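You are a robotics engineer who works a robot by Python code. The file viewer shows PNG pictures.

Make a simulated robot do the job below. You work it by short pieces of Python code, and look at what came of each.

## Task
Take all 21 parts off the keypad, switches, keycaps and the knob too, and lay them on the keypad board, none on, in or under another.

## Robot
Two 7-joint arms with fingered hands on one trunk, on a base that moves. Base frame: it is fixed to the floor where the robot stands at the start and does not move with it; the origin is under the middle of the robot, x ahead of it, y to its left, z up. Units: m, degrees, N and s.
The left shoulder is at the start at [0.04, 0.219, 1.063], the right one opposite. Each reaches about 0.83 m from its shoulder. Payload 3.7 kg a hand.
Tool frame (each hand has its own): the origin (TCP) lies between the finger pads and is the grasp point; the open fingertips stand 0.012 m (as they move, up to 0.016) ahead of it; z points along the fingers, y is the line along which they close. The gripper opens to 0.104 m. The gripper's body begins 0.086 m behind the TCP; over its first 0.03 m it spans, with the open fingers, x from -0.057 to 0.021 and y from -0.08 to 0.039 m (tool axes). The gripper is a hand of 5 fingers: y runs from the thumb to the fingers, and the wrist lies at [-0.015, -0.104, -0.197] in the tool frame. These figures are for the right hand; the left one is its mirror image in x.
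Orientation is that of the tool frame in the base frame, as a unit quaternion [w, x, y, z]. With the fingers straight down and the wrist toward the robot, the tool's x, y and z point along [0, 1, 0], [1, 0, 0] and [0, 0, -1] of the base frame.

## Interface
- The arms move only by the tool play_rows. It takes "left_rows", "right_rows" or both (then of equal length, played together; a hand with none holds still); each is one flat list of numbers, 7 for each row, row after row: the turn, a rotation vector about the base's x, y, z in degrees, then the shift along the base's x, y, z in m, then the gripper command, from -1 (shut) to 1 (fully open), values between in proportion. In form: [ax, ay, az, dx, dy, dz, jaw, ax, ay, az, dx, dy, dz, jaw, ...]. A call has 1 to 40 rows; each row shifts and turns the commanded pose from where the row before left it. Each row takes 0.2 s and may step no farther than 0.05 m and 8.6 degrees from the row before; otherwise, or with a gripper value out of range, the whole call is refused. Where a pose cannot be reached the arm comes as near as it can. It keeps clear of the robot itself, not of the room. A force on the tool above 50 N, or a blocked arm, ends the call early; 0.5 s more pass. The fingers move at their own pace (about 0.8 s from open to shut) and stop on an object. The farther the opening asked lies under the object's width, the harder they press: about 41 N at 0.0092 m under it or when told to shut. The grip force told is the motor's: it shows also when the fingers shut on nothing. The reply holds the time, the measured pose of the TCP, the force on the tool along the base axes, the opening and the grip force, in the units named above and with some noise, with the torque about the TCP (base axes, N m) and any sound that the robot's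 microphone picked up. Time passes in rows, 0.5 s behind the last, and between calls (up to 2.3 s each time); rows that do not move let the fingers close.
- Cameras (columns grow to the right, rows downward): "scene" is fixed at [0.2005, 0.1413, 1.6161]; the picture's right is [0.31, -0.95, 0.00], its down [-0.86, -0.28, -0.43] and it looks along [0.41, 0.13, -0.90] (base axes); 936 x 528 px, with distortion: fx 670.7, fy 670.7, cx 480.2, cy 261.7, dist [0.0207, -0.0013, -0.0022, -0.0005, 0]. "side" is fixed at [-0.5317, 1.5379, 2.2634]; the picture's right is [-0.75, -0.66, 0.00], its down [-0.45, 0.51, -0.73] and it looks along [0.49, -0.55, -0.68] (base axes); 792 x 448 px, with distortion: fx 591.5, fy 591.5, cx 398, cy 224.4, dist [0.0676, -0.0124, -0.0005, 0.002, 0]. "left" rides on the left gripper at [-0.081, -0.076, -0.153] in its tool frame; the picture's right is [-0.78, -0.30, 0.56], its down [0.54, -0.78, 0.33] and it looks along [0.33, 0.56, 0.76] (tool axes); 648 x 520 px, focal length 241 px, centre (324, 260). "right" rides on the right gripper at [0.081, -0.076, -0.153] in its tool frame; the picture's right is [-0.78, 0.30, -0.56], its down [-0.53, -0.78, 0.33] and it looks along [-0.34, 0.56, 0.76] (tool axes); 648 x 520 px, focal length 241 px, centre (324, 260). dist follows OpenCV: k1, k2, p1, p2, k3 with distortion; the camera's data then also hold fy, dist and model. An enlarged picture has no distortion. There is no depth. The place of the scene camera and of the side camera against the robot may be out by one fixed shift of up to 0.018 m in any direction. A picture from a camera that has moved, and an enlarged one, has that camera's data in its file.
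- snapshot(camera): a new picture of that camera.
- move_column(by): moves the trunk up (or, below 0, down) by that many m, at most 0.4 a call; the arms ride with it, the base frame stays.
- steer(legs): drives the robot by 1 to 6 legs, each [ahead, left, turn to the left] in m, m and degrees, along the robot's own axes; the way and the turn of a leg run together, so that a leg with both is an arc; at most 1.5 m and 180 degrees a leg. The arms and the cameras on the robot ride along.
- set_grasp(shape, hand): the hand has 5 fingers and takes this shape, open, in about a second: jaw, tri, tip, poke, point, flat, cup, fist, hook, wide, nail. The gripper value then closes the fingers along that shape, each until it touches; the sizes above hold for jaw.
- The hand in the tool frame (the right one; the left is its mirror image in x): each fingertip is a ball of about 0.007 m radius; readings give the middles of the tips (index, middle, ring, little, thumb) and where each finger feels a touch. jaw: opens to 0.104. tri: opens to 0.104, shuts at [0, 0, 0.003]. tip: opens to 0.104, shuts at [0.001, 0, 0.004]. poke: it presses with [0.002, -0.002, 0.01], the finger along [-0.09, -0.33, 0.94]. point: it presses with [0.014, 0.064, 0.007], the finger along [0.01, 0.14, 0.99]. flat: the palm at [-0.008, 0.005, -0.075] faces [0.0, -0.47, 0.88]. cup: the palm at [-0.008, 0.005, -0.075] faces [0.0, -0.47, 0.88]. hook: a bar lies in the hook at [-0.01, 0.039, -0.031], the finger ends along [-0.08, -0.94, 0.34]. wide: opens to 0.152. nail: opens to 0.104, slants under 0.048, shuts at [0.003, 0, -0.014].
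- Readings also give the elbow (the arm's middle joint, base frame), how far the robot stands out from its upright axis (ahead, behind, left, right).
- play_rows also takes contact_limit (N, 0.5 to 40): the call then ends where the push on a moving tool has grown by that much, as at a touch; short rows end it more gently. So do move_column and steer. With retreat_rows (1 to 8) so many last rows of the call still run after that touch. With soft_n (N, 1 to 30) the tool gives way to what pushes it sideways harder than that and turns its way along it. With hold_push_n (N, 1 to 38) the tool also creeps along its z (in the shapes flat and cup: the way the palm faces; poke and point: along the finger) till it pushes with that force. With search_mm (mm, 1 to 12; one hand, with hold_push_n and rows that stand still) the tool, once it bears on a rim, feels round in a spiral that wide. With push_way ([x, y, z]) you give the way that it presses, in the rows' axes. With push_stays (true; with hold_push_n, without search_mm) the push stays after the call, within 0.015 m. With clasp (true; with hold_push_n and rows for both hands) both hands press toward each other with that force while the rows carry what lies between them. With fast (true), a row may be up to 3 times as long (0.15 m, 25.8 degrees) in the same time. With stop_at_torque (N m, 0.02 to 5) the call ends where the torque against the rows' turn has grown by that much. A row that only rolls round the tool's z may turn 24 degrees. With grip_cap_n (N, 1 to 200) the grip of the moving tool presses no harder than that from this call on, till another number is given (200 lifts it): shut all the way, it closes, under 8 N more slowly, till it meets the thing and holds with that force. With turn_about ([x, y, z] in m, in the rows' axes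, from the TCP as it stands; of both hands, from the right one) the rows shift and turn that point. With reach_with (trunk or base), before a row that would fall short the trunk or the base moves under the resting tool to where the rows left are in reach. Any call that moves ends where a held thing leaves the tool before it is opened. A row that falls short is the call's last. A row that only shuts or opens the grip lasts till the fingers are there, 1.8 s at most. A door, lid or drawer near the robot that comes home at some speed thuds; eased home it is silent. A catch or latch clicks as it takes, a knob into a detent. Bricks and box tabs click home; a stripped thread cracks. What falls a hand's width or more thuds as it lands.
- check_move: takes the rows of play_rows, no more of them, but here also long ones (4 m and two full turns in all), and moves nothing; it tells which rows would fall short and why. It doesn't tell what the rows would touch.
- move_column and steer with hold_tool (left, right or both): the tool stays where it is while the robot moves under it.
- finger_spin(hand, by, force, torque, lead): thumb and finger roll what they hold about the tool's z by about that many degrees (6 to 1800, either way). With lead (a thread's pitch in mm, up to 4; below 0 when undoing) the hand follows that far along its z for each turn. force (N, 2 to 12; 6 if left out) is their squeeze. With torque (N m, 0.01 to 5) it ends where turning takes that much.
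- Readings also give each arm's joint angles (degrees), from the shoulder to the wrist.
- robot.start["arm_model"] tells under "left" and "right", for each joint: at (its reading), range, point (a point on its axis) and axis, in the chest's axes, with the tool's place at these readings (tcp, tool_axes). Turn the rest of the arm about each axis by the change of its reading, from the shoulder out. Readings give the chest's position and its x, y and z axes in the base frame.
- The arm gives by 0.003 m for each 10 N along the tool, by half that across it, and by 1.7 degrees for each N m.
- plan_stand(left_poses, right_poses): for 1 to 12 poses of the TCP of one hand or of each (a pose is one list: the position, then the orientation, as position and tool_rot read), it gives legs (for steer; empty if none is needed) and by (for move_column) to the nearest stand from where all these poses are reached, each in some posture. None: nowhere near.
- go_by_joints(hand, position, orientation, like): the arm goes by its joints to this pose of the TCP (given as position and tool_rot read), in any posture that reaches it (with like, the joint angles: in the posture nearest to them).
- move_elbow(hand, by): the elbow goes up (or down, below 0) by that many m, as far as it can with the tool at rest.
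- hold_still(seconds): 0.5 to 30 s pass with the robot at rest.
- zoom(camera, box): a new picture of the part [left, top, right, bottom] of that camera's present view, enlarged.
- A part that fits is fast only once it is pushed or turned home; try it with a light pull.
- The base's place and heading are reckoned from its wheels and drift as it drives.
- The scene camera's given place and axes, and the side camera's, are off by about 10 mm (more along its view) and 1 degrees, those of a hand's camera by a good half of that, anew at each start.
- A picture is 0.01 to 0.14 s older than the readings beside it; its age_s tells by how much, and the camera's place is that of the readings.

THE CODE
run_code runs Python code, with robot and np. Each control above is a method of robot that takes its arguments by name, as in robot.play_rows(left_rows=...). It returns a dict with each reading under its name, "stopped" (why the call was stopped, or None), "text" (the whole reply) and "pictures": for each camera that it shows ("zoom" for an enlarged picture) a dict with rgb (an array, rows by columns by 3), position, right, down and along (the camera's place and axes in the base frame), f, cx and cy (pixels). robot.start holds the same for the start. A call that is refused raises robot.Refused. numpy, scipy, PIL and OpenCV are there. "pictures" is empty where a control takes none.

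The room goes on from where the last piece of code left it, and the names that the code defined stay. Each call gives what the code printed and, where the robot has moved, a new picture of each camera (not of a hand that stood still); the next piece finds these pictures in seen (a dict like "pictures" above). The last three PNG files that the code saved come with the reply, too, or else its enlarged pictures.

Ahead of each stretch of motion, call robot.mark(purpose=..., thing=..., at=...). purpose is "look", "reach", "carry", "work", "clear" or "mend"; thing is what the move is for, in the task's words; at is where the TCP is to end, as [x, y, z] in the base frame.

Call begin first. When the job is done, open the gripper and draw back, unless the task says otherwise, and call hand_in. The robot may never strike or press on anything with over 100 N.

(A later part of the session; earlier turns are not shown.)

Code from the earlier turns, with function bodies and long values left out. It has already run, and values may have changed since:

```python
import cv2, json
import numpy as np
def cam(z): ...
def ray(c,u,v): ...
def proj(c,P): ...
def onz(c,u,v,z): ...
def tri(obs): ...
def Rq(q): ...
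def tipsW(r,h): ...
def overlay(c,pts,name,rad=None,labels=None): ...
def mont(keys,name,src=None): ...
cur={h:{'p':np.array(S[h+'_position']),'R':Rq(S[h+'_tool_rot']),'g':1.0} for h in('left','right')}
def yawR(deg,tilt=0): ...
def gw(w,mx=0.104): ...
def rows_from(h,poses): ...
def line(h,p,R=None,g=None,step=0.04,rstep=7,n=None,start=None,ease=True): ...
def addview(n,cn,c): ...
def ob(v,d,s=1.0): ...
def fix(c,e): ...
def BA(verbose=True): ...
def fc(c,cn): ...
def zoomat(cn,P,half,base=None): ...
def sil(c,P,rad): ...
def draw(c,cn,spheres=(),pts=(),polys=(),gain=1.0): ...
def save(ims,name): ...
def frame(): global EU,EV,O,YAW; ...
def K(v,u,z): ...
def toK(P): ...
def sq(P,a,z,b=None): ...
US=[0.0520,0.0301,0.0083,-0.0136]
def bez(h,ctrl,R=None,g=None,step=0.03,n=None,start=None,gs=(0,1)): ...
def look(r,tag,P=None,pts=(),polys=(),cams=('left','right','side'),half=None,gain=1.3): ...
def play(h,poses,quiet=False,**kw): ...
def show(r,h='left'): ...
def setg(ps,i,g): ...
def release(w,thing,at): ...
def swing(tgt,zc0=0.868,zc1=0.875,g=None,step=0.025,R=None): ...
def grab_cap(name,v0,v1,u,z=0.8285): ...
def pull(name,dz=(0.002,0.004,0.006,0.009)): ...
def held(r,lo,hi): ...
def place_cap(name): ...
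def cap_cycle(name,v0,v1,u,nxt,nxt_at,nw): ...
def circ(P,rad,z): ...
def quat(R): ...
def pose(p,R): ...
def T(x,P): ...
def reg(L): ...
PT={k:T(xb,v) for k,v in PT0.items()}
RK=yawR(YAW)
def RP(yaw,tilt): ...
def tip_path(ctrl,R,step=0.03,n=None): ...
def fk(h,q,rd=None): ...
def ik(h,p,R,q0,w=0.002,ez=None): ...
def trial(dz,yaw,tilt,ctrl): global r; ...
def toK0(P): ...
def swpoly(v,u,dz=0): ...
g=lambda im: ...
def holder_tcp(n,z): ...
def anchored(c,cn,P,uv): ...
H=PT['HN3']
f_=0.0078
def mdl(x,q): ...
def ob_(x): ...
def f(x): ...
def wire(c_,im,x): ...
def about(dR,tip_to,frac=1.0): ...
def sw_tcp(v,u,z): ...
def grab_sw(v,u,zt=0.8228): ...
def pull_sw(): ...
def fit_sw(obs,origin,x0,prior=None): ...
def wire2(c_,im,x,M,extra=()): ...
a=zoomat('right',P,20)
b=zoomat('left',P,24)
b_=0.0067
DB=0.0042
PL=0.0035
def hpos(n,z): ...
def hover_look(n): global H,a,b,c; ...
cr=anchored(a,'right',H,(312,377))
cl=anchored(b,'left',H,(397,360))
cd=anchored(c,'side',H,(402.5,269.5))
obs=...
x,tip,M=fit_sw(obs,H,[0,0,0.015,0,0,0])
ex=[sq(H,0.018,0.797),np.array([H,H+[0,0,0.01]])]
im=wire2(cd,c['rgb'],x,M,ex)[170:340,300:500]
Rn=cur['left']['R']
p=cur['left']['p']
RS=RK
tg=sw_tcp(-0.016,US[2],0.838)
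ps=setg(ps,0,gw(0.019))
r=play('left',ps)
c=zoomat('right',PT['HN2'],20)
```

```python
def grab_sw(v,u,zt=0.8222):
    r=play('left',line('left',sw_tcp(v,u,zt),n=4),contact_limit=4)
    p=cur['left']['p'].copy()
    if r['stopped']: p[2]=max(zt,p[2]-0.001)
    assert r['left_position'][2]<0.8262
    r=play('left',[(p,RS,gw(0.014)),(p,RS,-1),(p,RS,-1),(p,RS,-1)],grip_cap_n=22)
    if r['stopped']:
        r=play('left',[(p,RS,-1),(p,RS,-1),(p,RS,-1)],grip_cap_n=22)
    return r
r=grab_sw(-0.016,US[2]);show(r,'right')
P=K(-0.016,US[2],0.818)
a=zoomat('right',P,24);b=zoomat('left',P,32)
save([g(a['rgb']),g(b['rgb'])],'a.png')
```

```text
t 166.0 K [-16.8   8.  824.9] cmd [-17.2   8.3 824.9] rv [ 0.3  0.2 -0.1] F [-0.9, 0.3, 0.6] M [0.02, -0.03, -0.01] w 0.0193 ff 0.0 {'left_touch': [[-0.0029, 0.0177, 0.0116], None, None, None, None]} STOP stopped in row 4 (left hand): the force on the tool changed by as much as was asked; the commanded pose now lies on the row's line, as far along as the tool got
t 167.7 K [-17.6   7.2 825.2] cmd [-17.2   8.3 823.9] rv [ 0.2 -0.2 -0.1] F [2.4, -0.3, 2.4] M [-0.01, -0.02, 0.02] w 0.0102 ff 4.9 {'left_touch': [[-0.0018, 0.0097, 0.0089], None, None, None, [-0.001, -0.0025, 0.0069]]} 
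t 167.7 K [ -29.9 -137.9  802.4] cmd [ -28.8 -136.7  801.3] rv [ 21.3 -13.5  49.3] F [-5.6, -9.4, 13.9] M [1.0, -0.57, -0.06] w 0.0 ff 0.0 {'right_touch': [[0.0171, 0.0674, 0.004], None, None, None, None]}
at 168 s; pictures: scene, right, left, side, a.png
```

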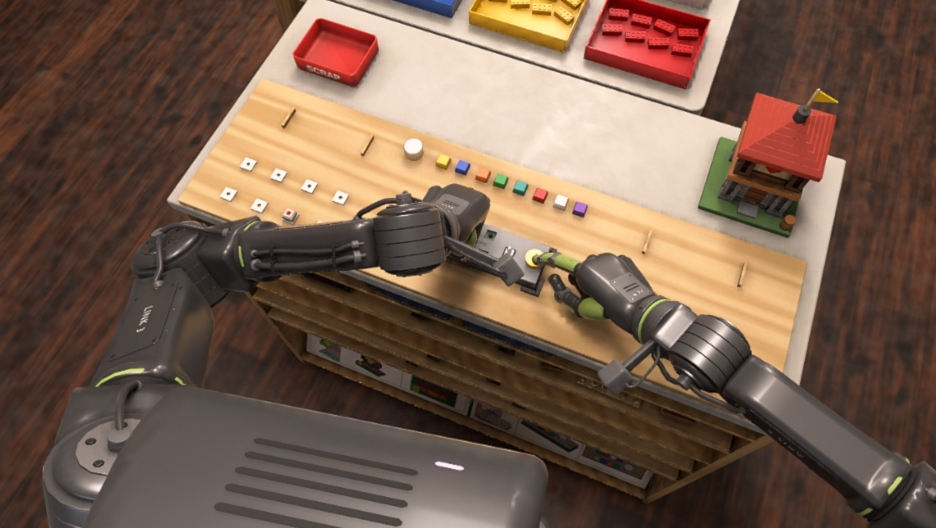

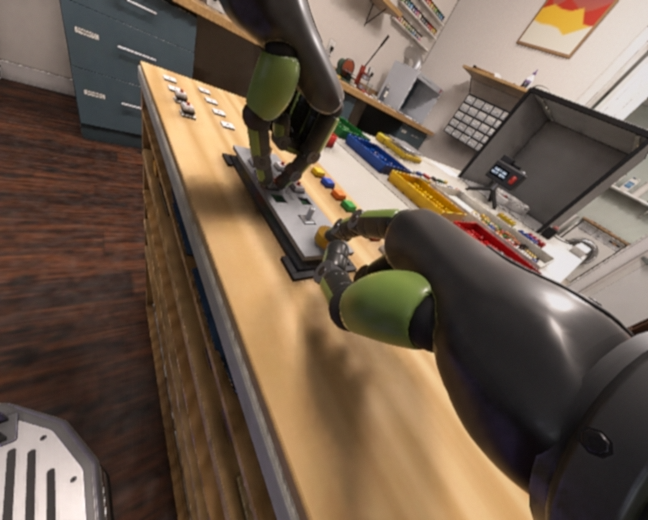

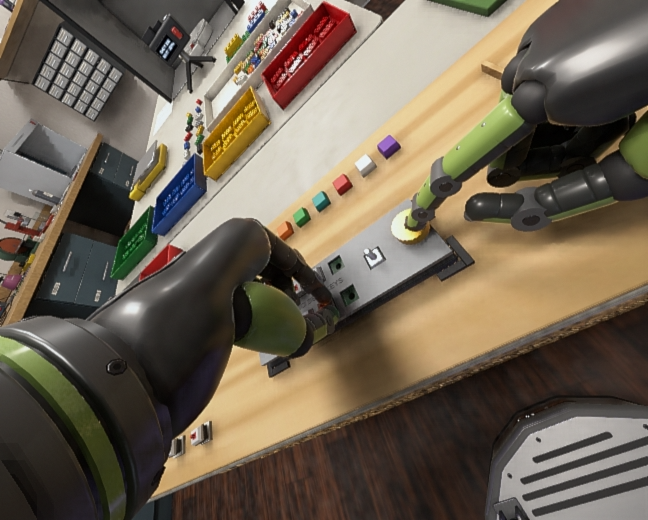

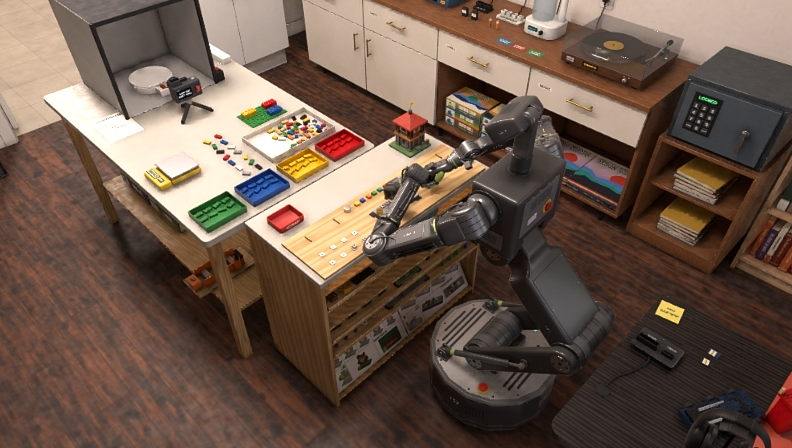

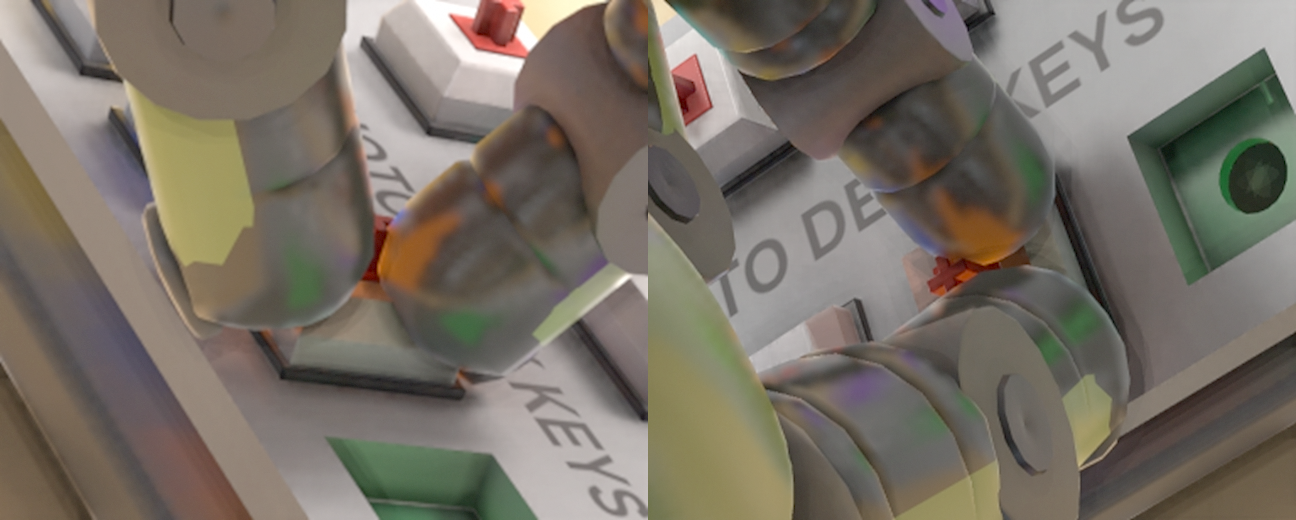

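```python
p=cur['left']['p'].copy();p[2]=0.8228
r=play('left',[(p,RS,-1)]*4,grip_cap_n=22)
print(r['left_fingertips'][0],r['left_fingertips'][4]);show(r,'right')
a=zoomat('right',P,24);b=zoomat('left',P,32)
save([g(a['rgb']),g(b['rgb'])],'a.png')
```

```text
t 168.6 K [-17.4   7.2 825.2] cmd [-17.2   8.3 822.8] rv [ 0.2 -0.2 -0.1] F [1.4, -0.3, 2.5] M [-0.01, -0.03, 0.04] w 0.0106 ff 4.7 {'left_touch': [[-0.0025, 0.0099, 0.0094], None, None, None, [-0.0012, -0.003, 0.0061]]} 
[-0.0013, 0.0104, 0.003] [-0.0004, -0.0079, 0.0014]
t 168.6 K [ -30.4 -137.8  802.5] cmd [ -28.8 -136.7  801.3] rv [ 21.4 -13.5  49.5] F [-5.6, -9.4, 12.3] M [0.99, -0.5, -0.06] w 0.0 ff 0.0 {'right_touch': [[0.0145, 0.0678, 0.0038], None, None, None, None]}
at 169 s; pictures: scene, side, a.png
```

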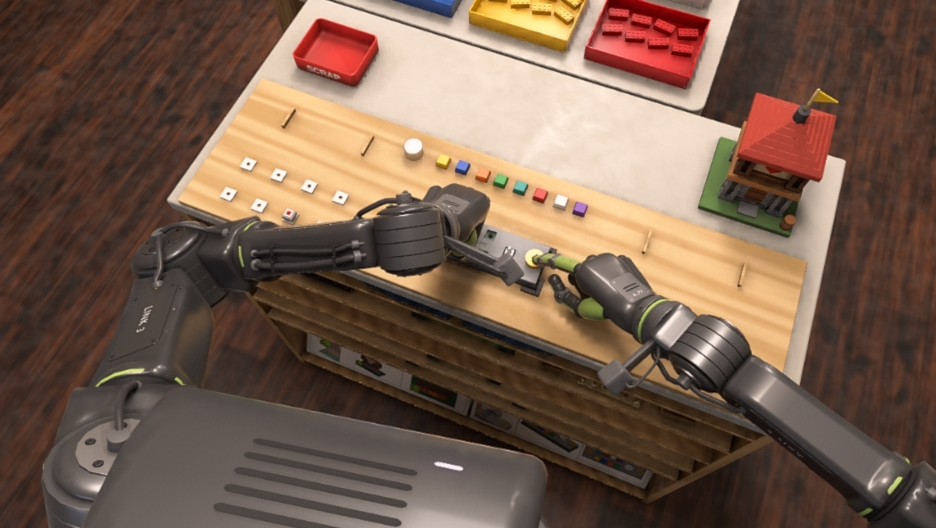

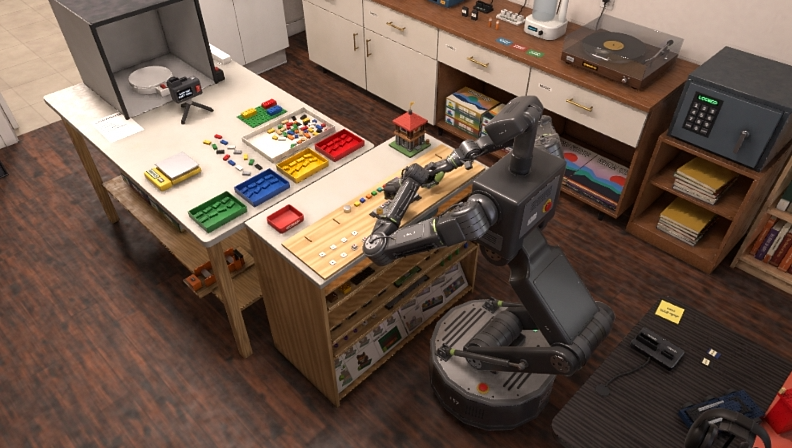

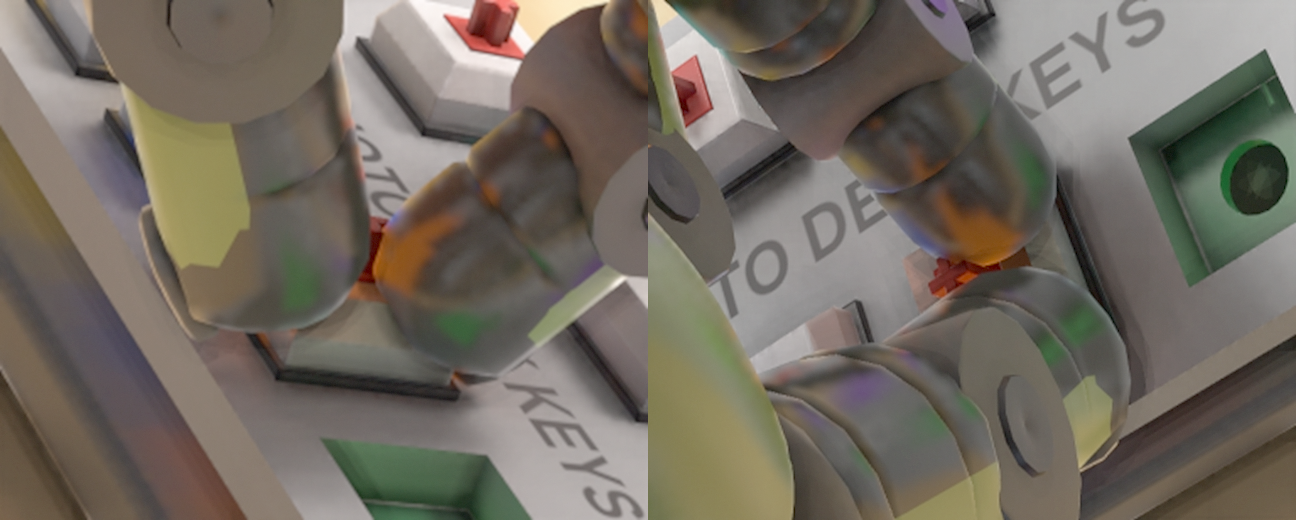

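```python
robot.mark(purpose='work',thing='switch',at=list(K(-0.0172,US[2],0.839)))
p=cur['left']['p'].copy()
r=play('left',[(np.r_[p[:2],z],RS,-1) for z in(0.825,0.8265,0.8278)],grip_cap_n=22)
print(r['left_fingertips'][0],r['left_fingertips'][4]);show(r,'right')
a=zoomat('right',P,24);b=zoomat('left',P,32)
save([g(a['rgb']),g(b['rgb'])],'a.png')
```

```text
t 169.7 K [-17.9   6.6 827.3] cmd [-17.2   8.3 827.8] rv [ 0.2 -0.  -0.1] F [2.1, -0.6, -0.2] M [-0.01, 0.01, 0.02] w 0.0081 ff 5.3 {'left_touch': [[0.0041, 0.0083, 0.0103], None, None, None, None]} 
[-0.0014, 0.0078, 0.0022] [-0.001, -0.004, 0.0011]
t 169.7 K [ -30.8 -136.9  801.7] cmd [ -28.8 -136.7  801.3] rv [ 21.4 -13.5  49.5] F [-5.6, -8.2, 13.3] M [0.97, -0.61, -0.03] w 0.0958 ff 0.1 {'right_touch': [[0.0145, 0.0676, 0.0046], None, None, None, None]}
at 172 s; pictures: scene, right, left, side, a.png
```

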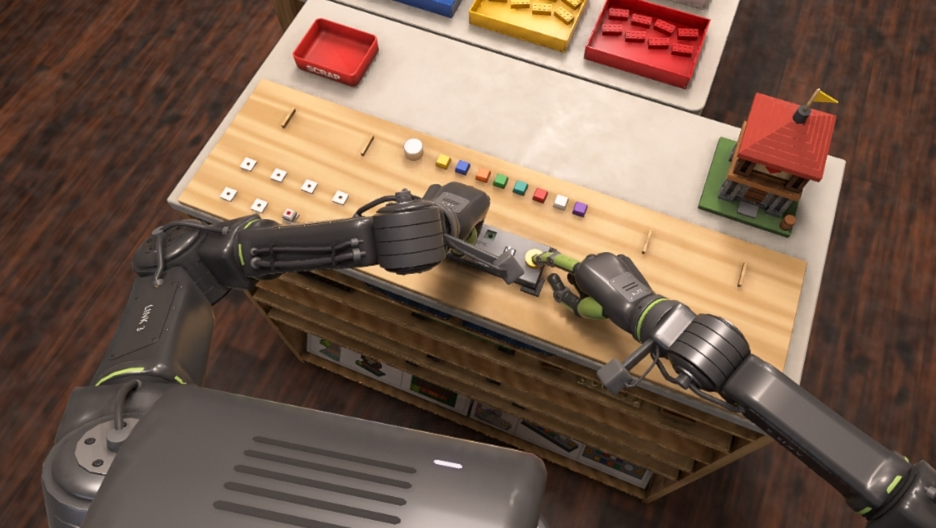

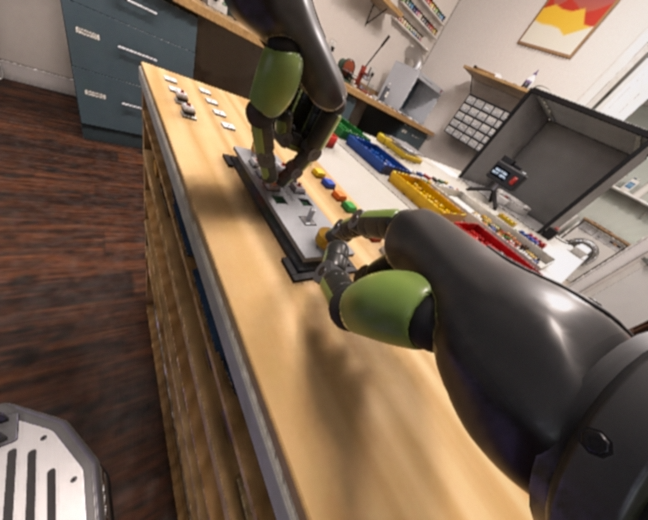

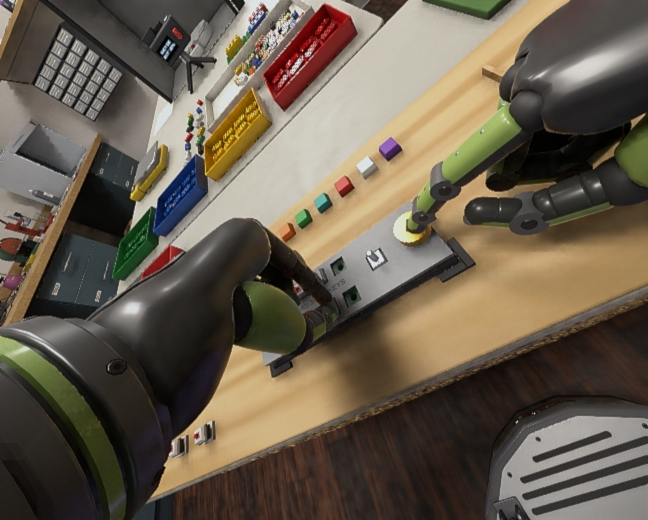

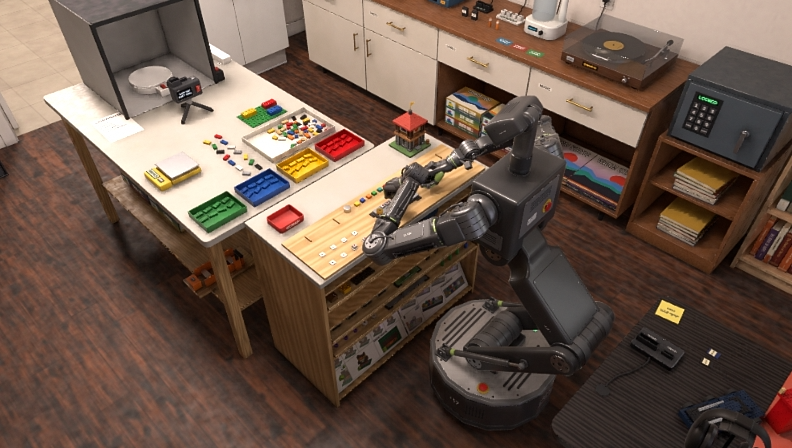

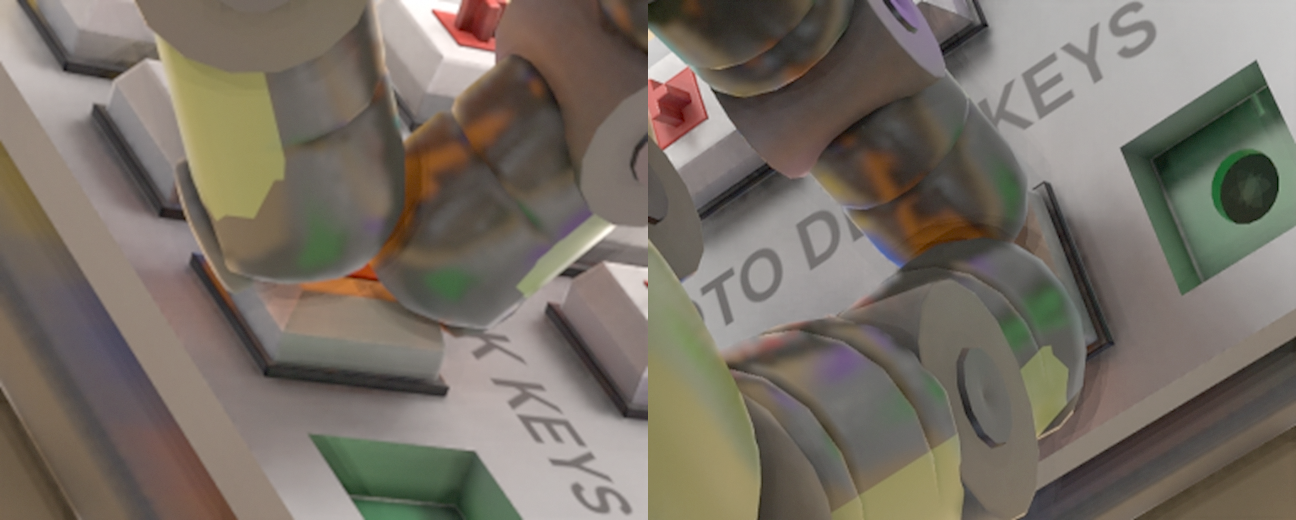

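```python
robot.mark(purpose='mend',thing='switch',at=list(K(-0.0178,US[2],0.824)))
p=K(-0.0178,US[2]+0.0005,0.8278)
r=play('left',[(np.r_[p[:2],z],RS,-1) for z in(0.826,0.8245,0.823,0.8222,0.8222)],grip_cap_n=22)
print(r['left_fingertips'][0],r['left_fingertips'][4]);show(r,'right')
a=zoomat('right',P,24);b=zoomat('left',P,32)
save([g(a['rgb']),g(b['rgb'])],'a.png')
```

```text
t 174.0 K [-17.7   6.5 827.4] cmd [-17.7   6.5 827.4] rv [ 0.2 -0.  -0.1] F [0.9, 0.6, -0.1] M [0.03, 0.02, 0.0] w 0.0076 ff 4.9 {'left_touch': [[0.0031, 0.0072, 0.0085], None, None, None, None]} STOP stopped in row 1 (left hand): the held thing left the tool; the commanded pose is now the measured one
[-0.0014, 0.0078, 0.0022] [-0.001, -0.004, 0.0011]
t 174.0 K [ -30.8 -136.9  802.2] cmd [ -28.8 -136.7  801.3] rv [ 21.4 -13.5  49.5] F [-4.4, -8.5, 14.0] M [0.93, -0.58, -0.08] w 0.0001 ff 0.1 {'right_touch': [[0.0137, 0.0669, 0.0053], None, None, None, None]} STOP stopped in row 1 (left hand): the held thing left the tool; the commanded pose is now the measured one
at 174 s; pictures: scene, side, a.png
```

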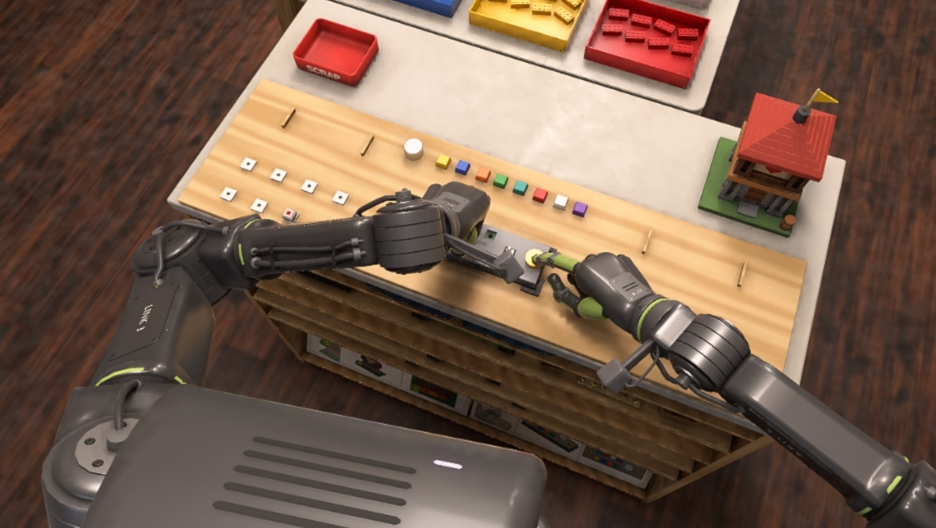

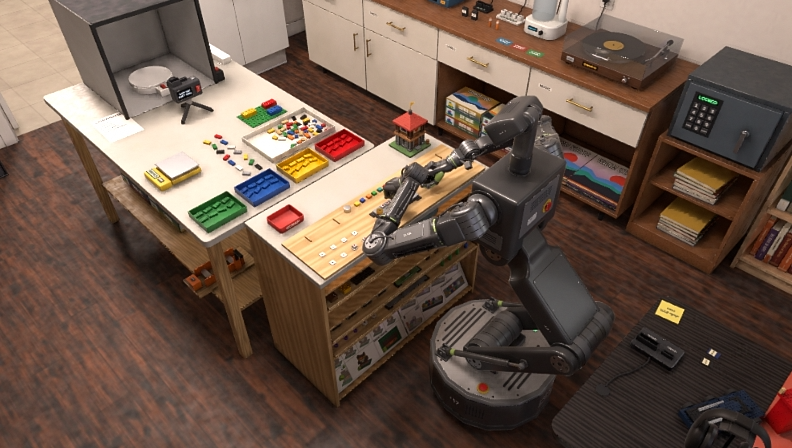

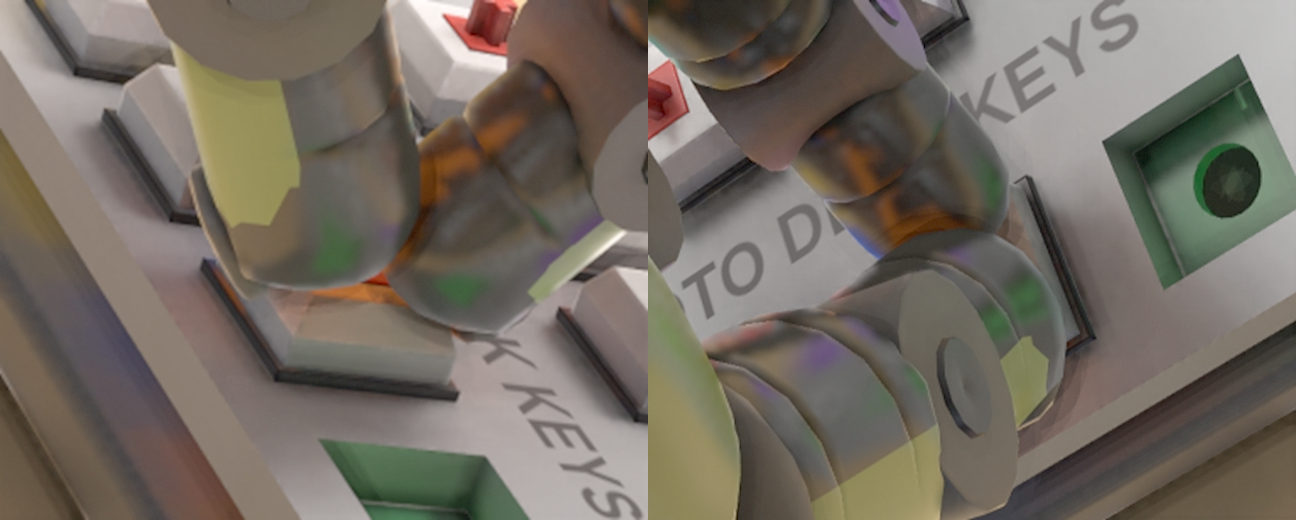

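```python
p=K(-0.0178,US[2]-0.0005,0.8278)
r=play('left',[(np.r_[p[:2],z],RS,gw(0.003)) for z in(0.826,0.8245,0.823,0.8222)]+[(np.r_[p[:2],0.8222],RS,-1)]*2,grip_cap_n=22)
print(r['left_fingertips'][0],r['left_fingertips'][4]);show(r,'right')
a=zoomat('right',P,24);b=zoomat('left',P,32)
save([g(a['rgb']),g(b['rgb'])],'a.png')
```

```text
t 175.7 K [-17.2   8.4 826.3] cmd [-17.8   7.8 822.2] rv [ 0.2 -0.6 -0.2] F [2.9, -0.9, 7.0] M [-0.01, -0.07, 0.0] w 0.0082 ff 5.0 {'left_touch': [[0.0019, 0.0071, 0.0087], None, None, None, [-0.0002, -0.0015, 0.006]]} 
[-0.0021, 0.0061, 0.0025] [-0.001, -0.004, 0.0011]
t 175.7 K [ -31.  -136.8  801.8] cmd [ -28.8 -136.7  801.3] rv [ 21.3 -13.4  49.4] F [-3.0, -7.6, 13.7] M [0.89, -0.53, -0.04] w 0.0956 ff 0.1 {'right_touch': [[0.0138, 0.0678, 0.0044], None, None, None, None]}
at 176 s; pictures: scene, side, a.png
```

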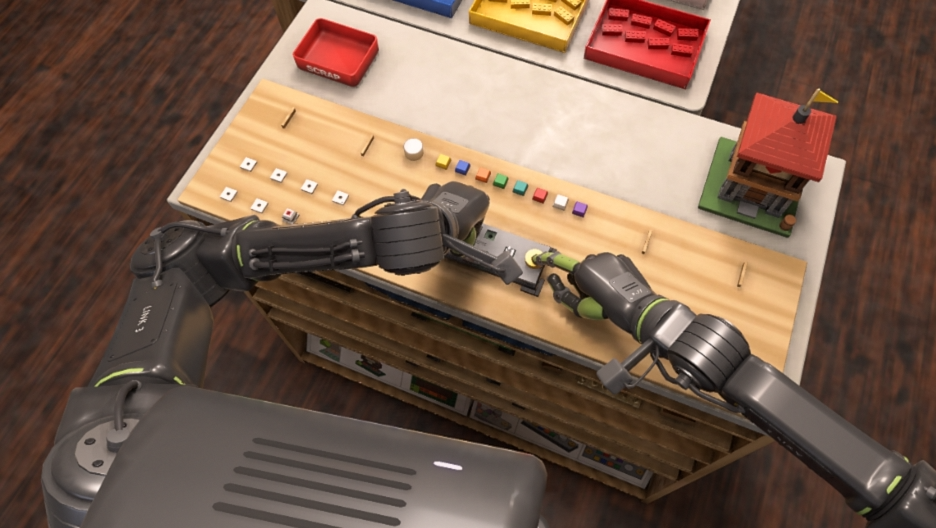

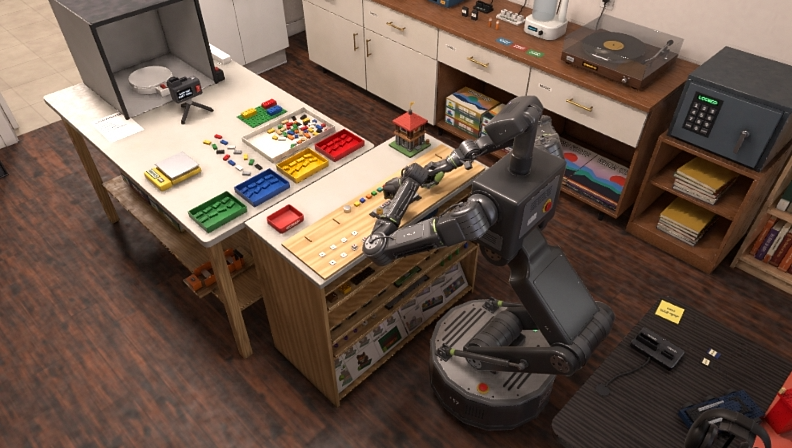

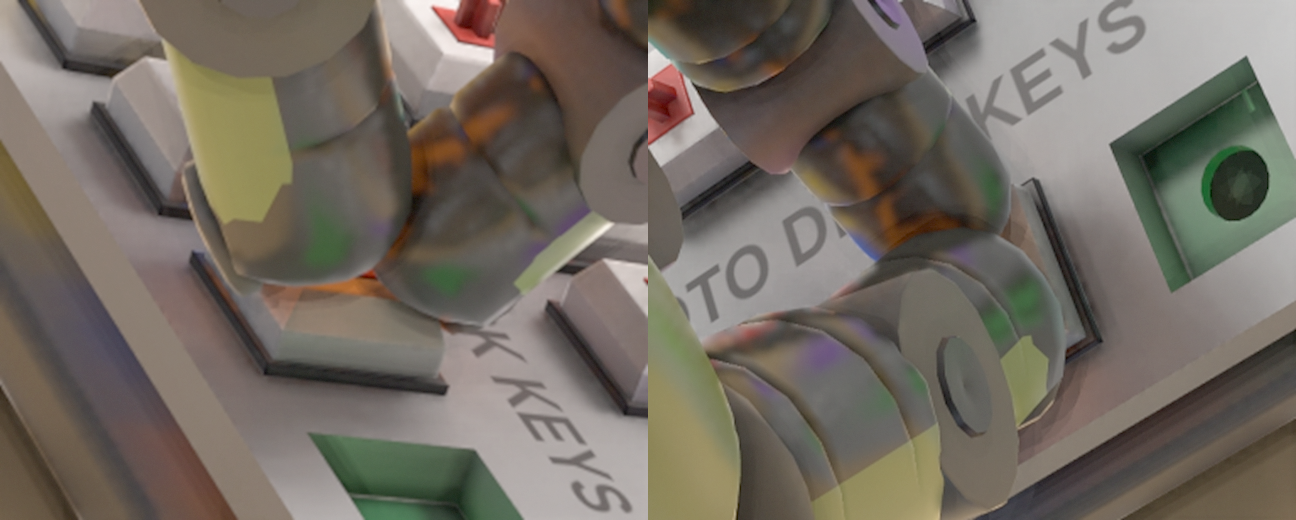

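```python
robot.mark(purpose='mend',thing='switch',at=list(K(0.0158,US[2]+0.002,0.805)))
p=cur['left']['p']
ps=bez('left',[np.r_[p[:2],0.845],K(0.0158,US[2]+0.0015,0.845)],n=4);ps=setg(ps,0,gw(0.02))
r=play('left',ps)
r=robot.set_grasp(shape='nail',hand='left');cur['left']['g']=1.0
RS=RK;DV,DU=0.0,0.0015
r=play('left',[(cur['left']['p']-[0,0,0.002],RK,gw(0.0145))]*3+setg(line('left',sw_tcp(0.016,US[2],0.816),n=4,start=(cur['left']['p']-[0,0,0.002],RK,1)),0,gw(0.0145)))
print(r['left_fingertips'][0],r['left_fingertips'][4]);show(r,'right')
P=K(0.012,US[2],0.82)
a=zoomat('right',P,40);b=zoomat('left',P,40)
save([g(a['rgb']),draw(b,'left',polys=swpoly(0.016,US[2]),gain=1.6)],'a.png')
```

```text
t 177.6 K [ 15.1   9.7 844.4] cmd [ 15.8   9.8 845. ] rv [ 0.2 -0.1  0. ] F [-0.1, -0.2, 0.3] M [0.01, 0.01, 0.01] w 0.02 ff 0.0 {} 
t 180.8 K [ 16.1  10.1 814.3] cmd [ 16.    9.8 816. ] rv [ 0.2 -0.1  0. ] F [-0.3, 0.4, -0.7] M [0.06, 0.04, -0.01] w 0.0153 ff 0.0 {} 
[-0.0026, 0.0141, -0.0135] [-0.0021, -0.0156, -0.0155]
t 180.8 K [ -30.8 -136.8  802. ] cmd [ -28.8 -136.7  801.3] rv [ 21.4 -13.5  49.5] F [-3.3, -7.4, 14.5] M [0.94, -0.58, -0.09] w 0.0004 ff 0.0 {'right_touch': [[0.0141, 0.068, 0.0052], None, None, None, None]}
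at 181 s; pictures: scene, right, left, side, a.png
```

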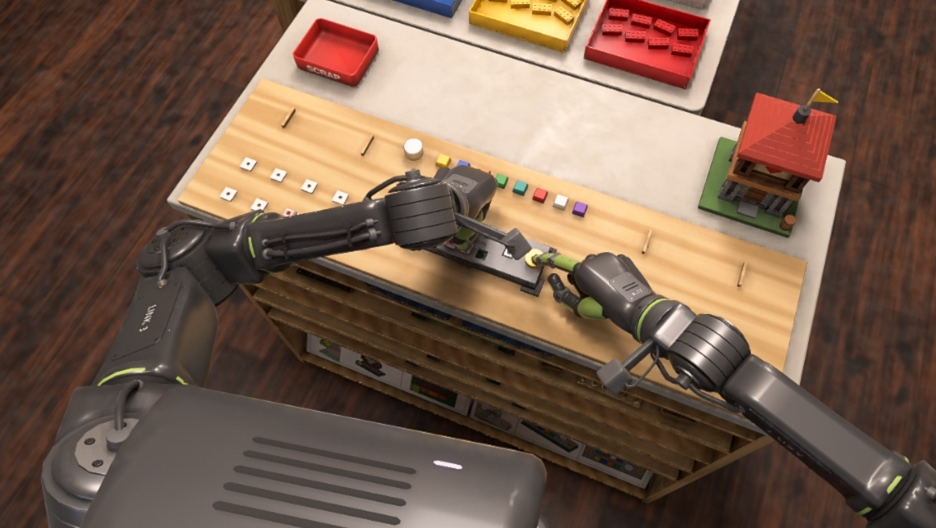

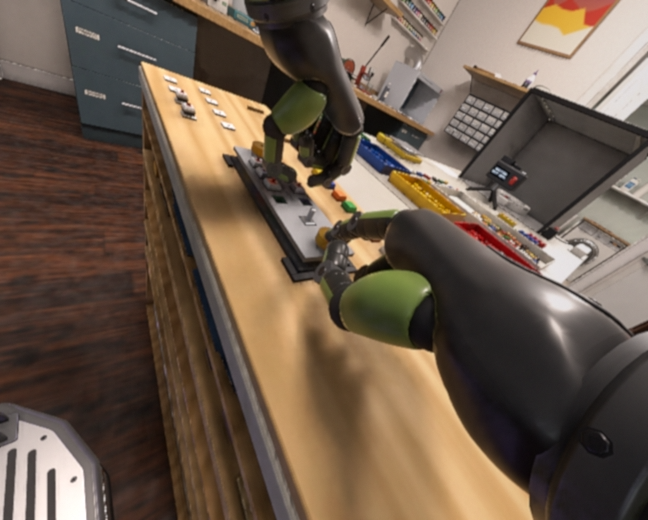

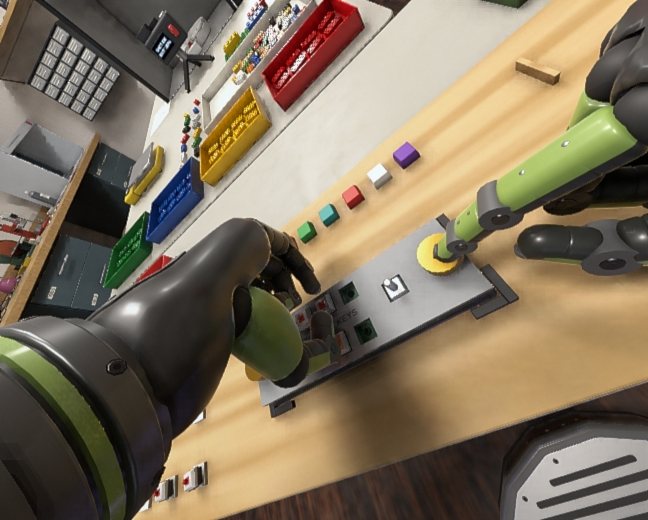

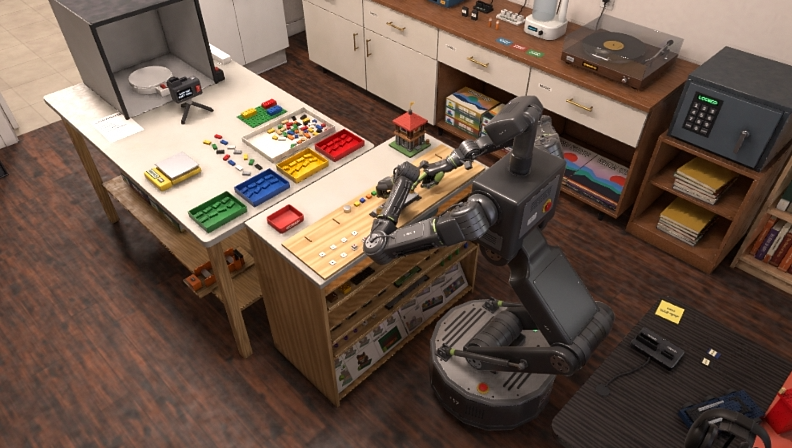

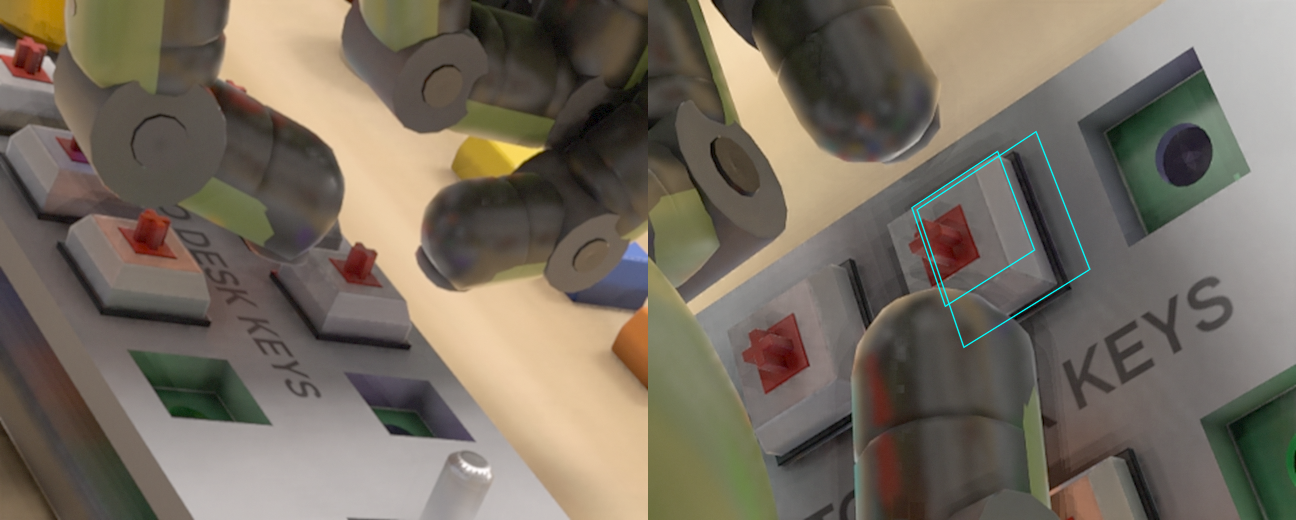

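```python
tg=K(0.0150,US[2]+0.0038,0.802)
ps=[(np.r_[tg[:2],0.8135],RS,cur['left']['g'])]+[(np.r_[tg[:2],z],RS,cur['left']['g']) for z in(0.810,0.807,0.8045,0.802)]
r=play('left',ps,contact_limit=4)
print(r['left_fingertips'][0],r['left_fingertips'][4]);show(r,'right')
a=zoomat('right',P,40);b=zoomat('left',P,40)
save([g(a['rgb']),draw(b,'left',polys=swpoly(0.016,US[2]),gain=1.6)],'a.png')
```

```text
t 182.1 K [ 16.   13.5 811.4] cmd [ 15.   12.1 811.4] rv [0.2 0.1 0. ] F [0.9, -0.2, 0.5] M [0.02, 0.03, 0.02] w 0.0149 ff 0.1 {'left_touch': [None, None, None, None, [-0.0035, -0.0296, -0.011]]} STOP stopped in row 4 (left hand): the force on the tool changed by as much as was asked; the commanded pose now lies on the row's line, as far along as the tool got
[-0.0026, 0.0141, -0.0135] [-0.001, -0.0149, -0.0147]
t 182.1 K [ -30.6 -136.3  801.9] cmd [ -28.8 -136.7  801.3] rv [ 21.4 -13.5  49.5] F [-3.3, -6.5, 14.0] M [0.93, -0.53, -0.05] w 0.096 ff 0.1 {'right_touch': [[0.014, 0.0678, 0.0038], None, None, None, None]} STOP stopped in row 4 (left hand): the force on the tool changed by as much as was asked; the commanded pose now lies on the row's line, as far along as the tool got
at 182 s; pictures: scene, right, left, side, a.png
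```

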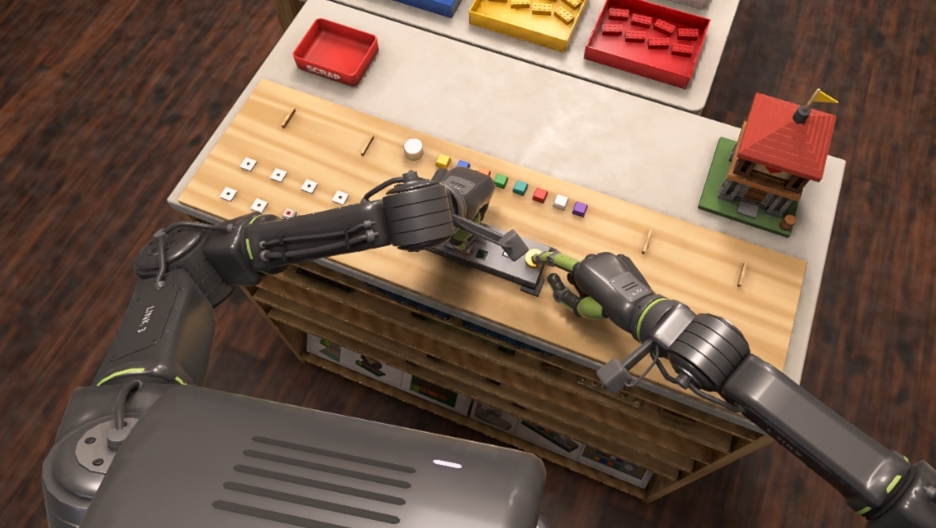

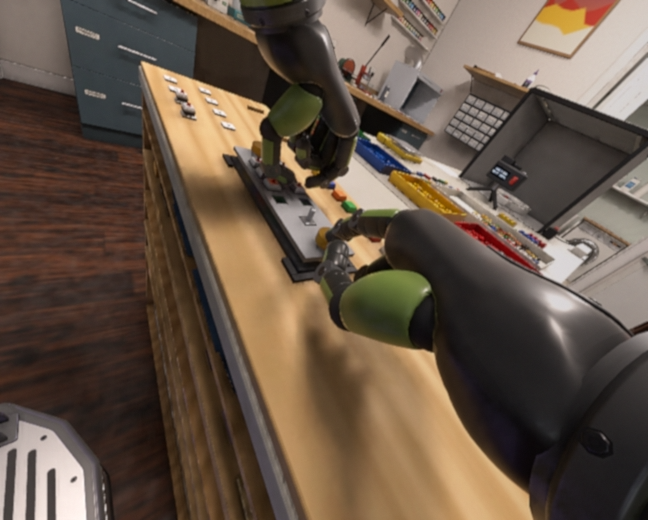

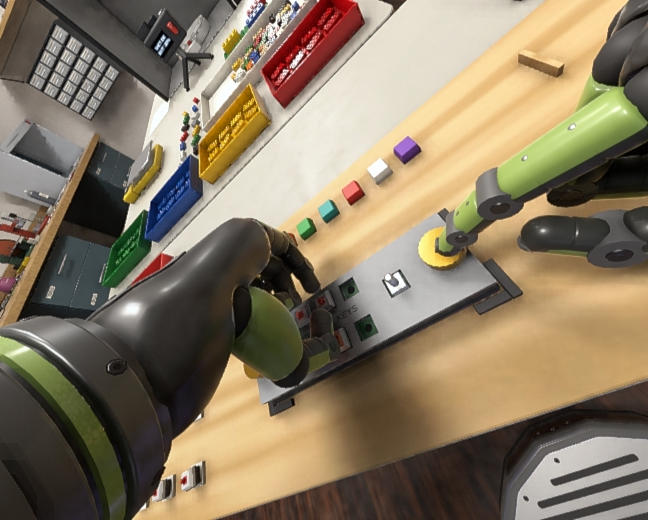

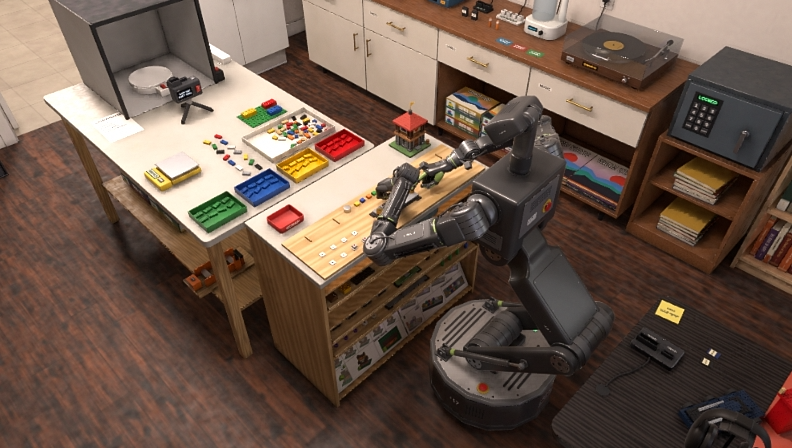

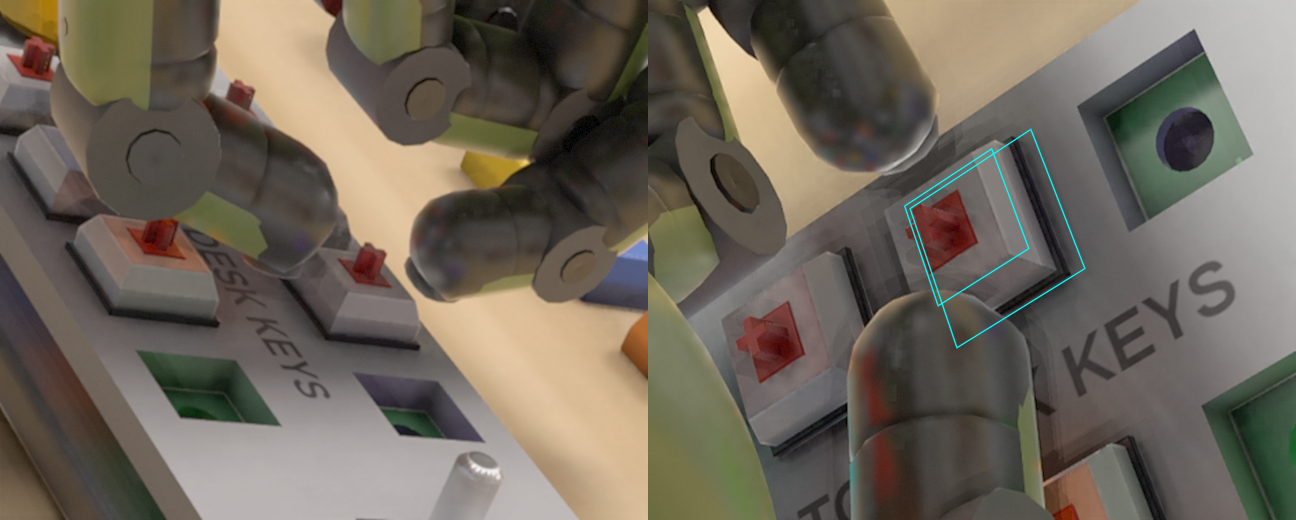

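```python
robot.mark(purpose='mend',thing='switch',at=list(K(0.0155,US[2]+0.002,0.827)))
r=play('left',line('left',K(0.0152,US[2]+0.002,0.846),n=3))
r=robot.set_grasp(shape='tip',hand='left');cur['left']['g']=1.0
p=cur['left']['p']
r=play('left',[(p-[0,0,d],RK,gw(0.0058)) for d in(0.001,0.002,0.003,0.005,0.008,0.010)])
print(r['left_fingertips'][0],r['left_fingertips'][4]);show(r,'right')
P=K(0.016,US[2],0.823)
a=zoomat('right',P,24);b=zoomat('left',P,32)
save([g(a['rgb']),draw(b,'left',polys=swpoly(0.016,US[2]),gain=1.6)],'a.png')
```

```text
t 183.0 K [ 16.3  12.8 845.5] cmd [ 15.2  10.3 846. ] rv [ 0.2 -0.1  0. ] F [0.5, -0.9, -0.1] M [-0.01, 0.0, 0.0] w 0.0149 ff 0.0 {} 
t 185.6 K [ 15.8  12.8 836.4] cmd [ 15.2  10.3 836. ] rv [ 0.2 -0.1  0. ] F [0.2, -0.2, 0.3] M [-0.01, 0.0, -0.02] w 0.0104 ff 5.7 {} 
[-0.0007, 0.0081, 0.0024] [0.0002, -0.0134, 0.0029]
t 185.6 K [ -30.7 -135.5  801.5] cmd [ -28.8 -136.7  801.3] rv [ 21.3 -13.4  49.4] F [-3.1, -5.9, 14.2] M [0.87, -0.54, -0.03] w 0.0961 ff 0.1 {'right_touch': [[0.0136, 0.0682, 0.0044], None, None, None, None]}
at 186 s; pictures: scene, left, side, a.png
```

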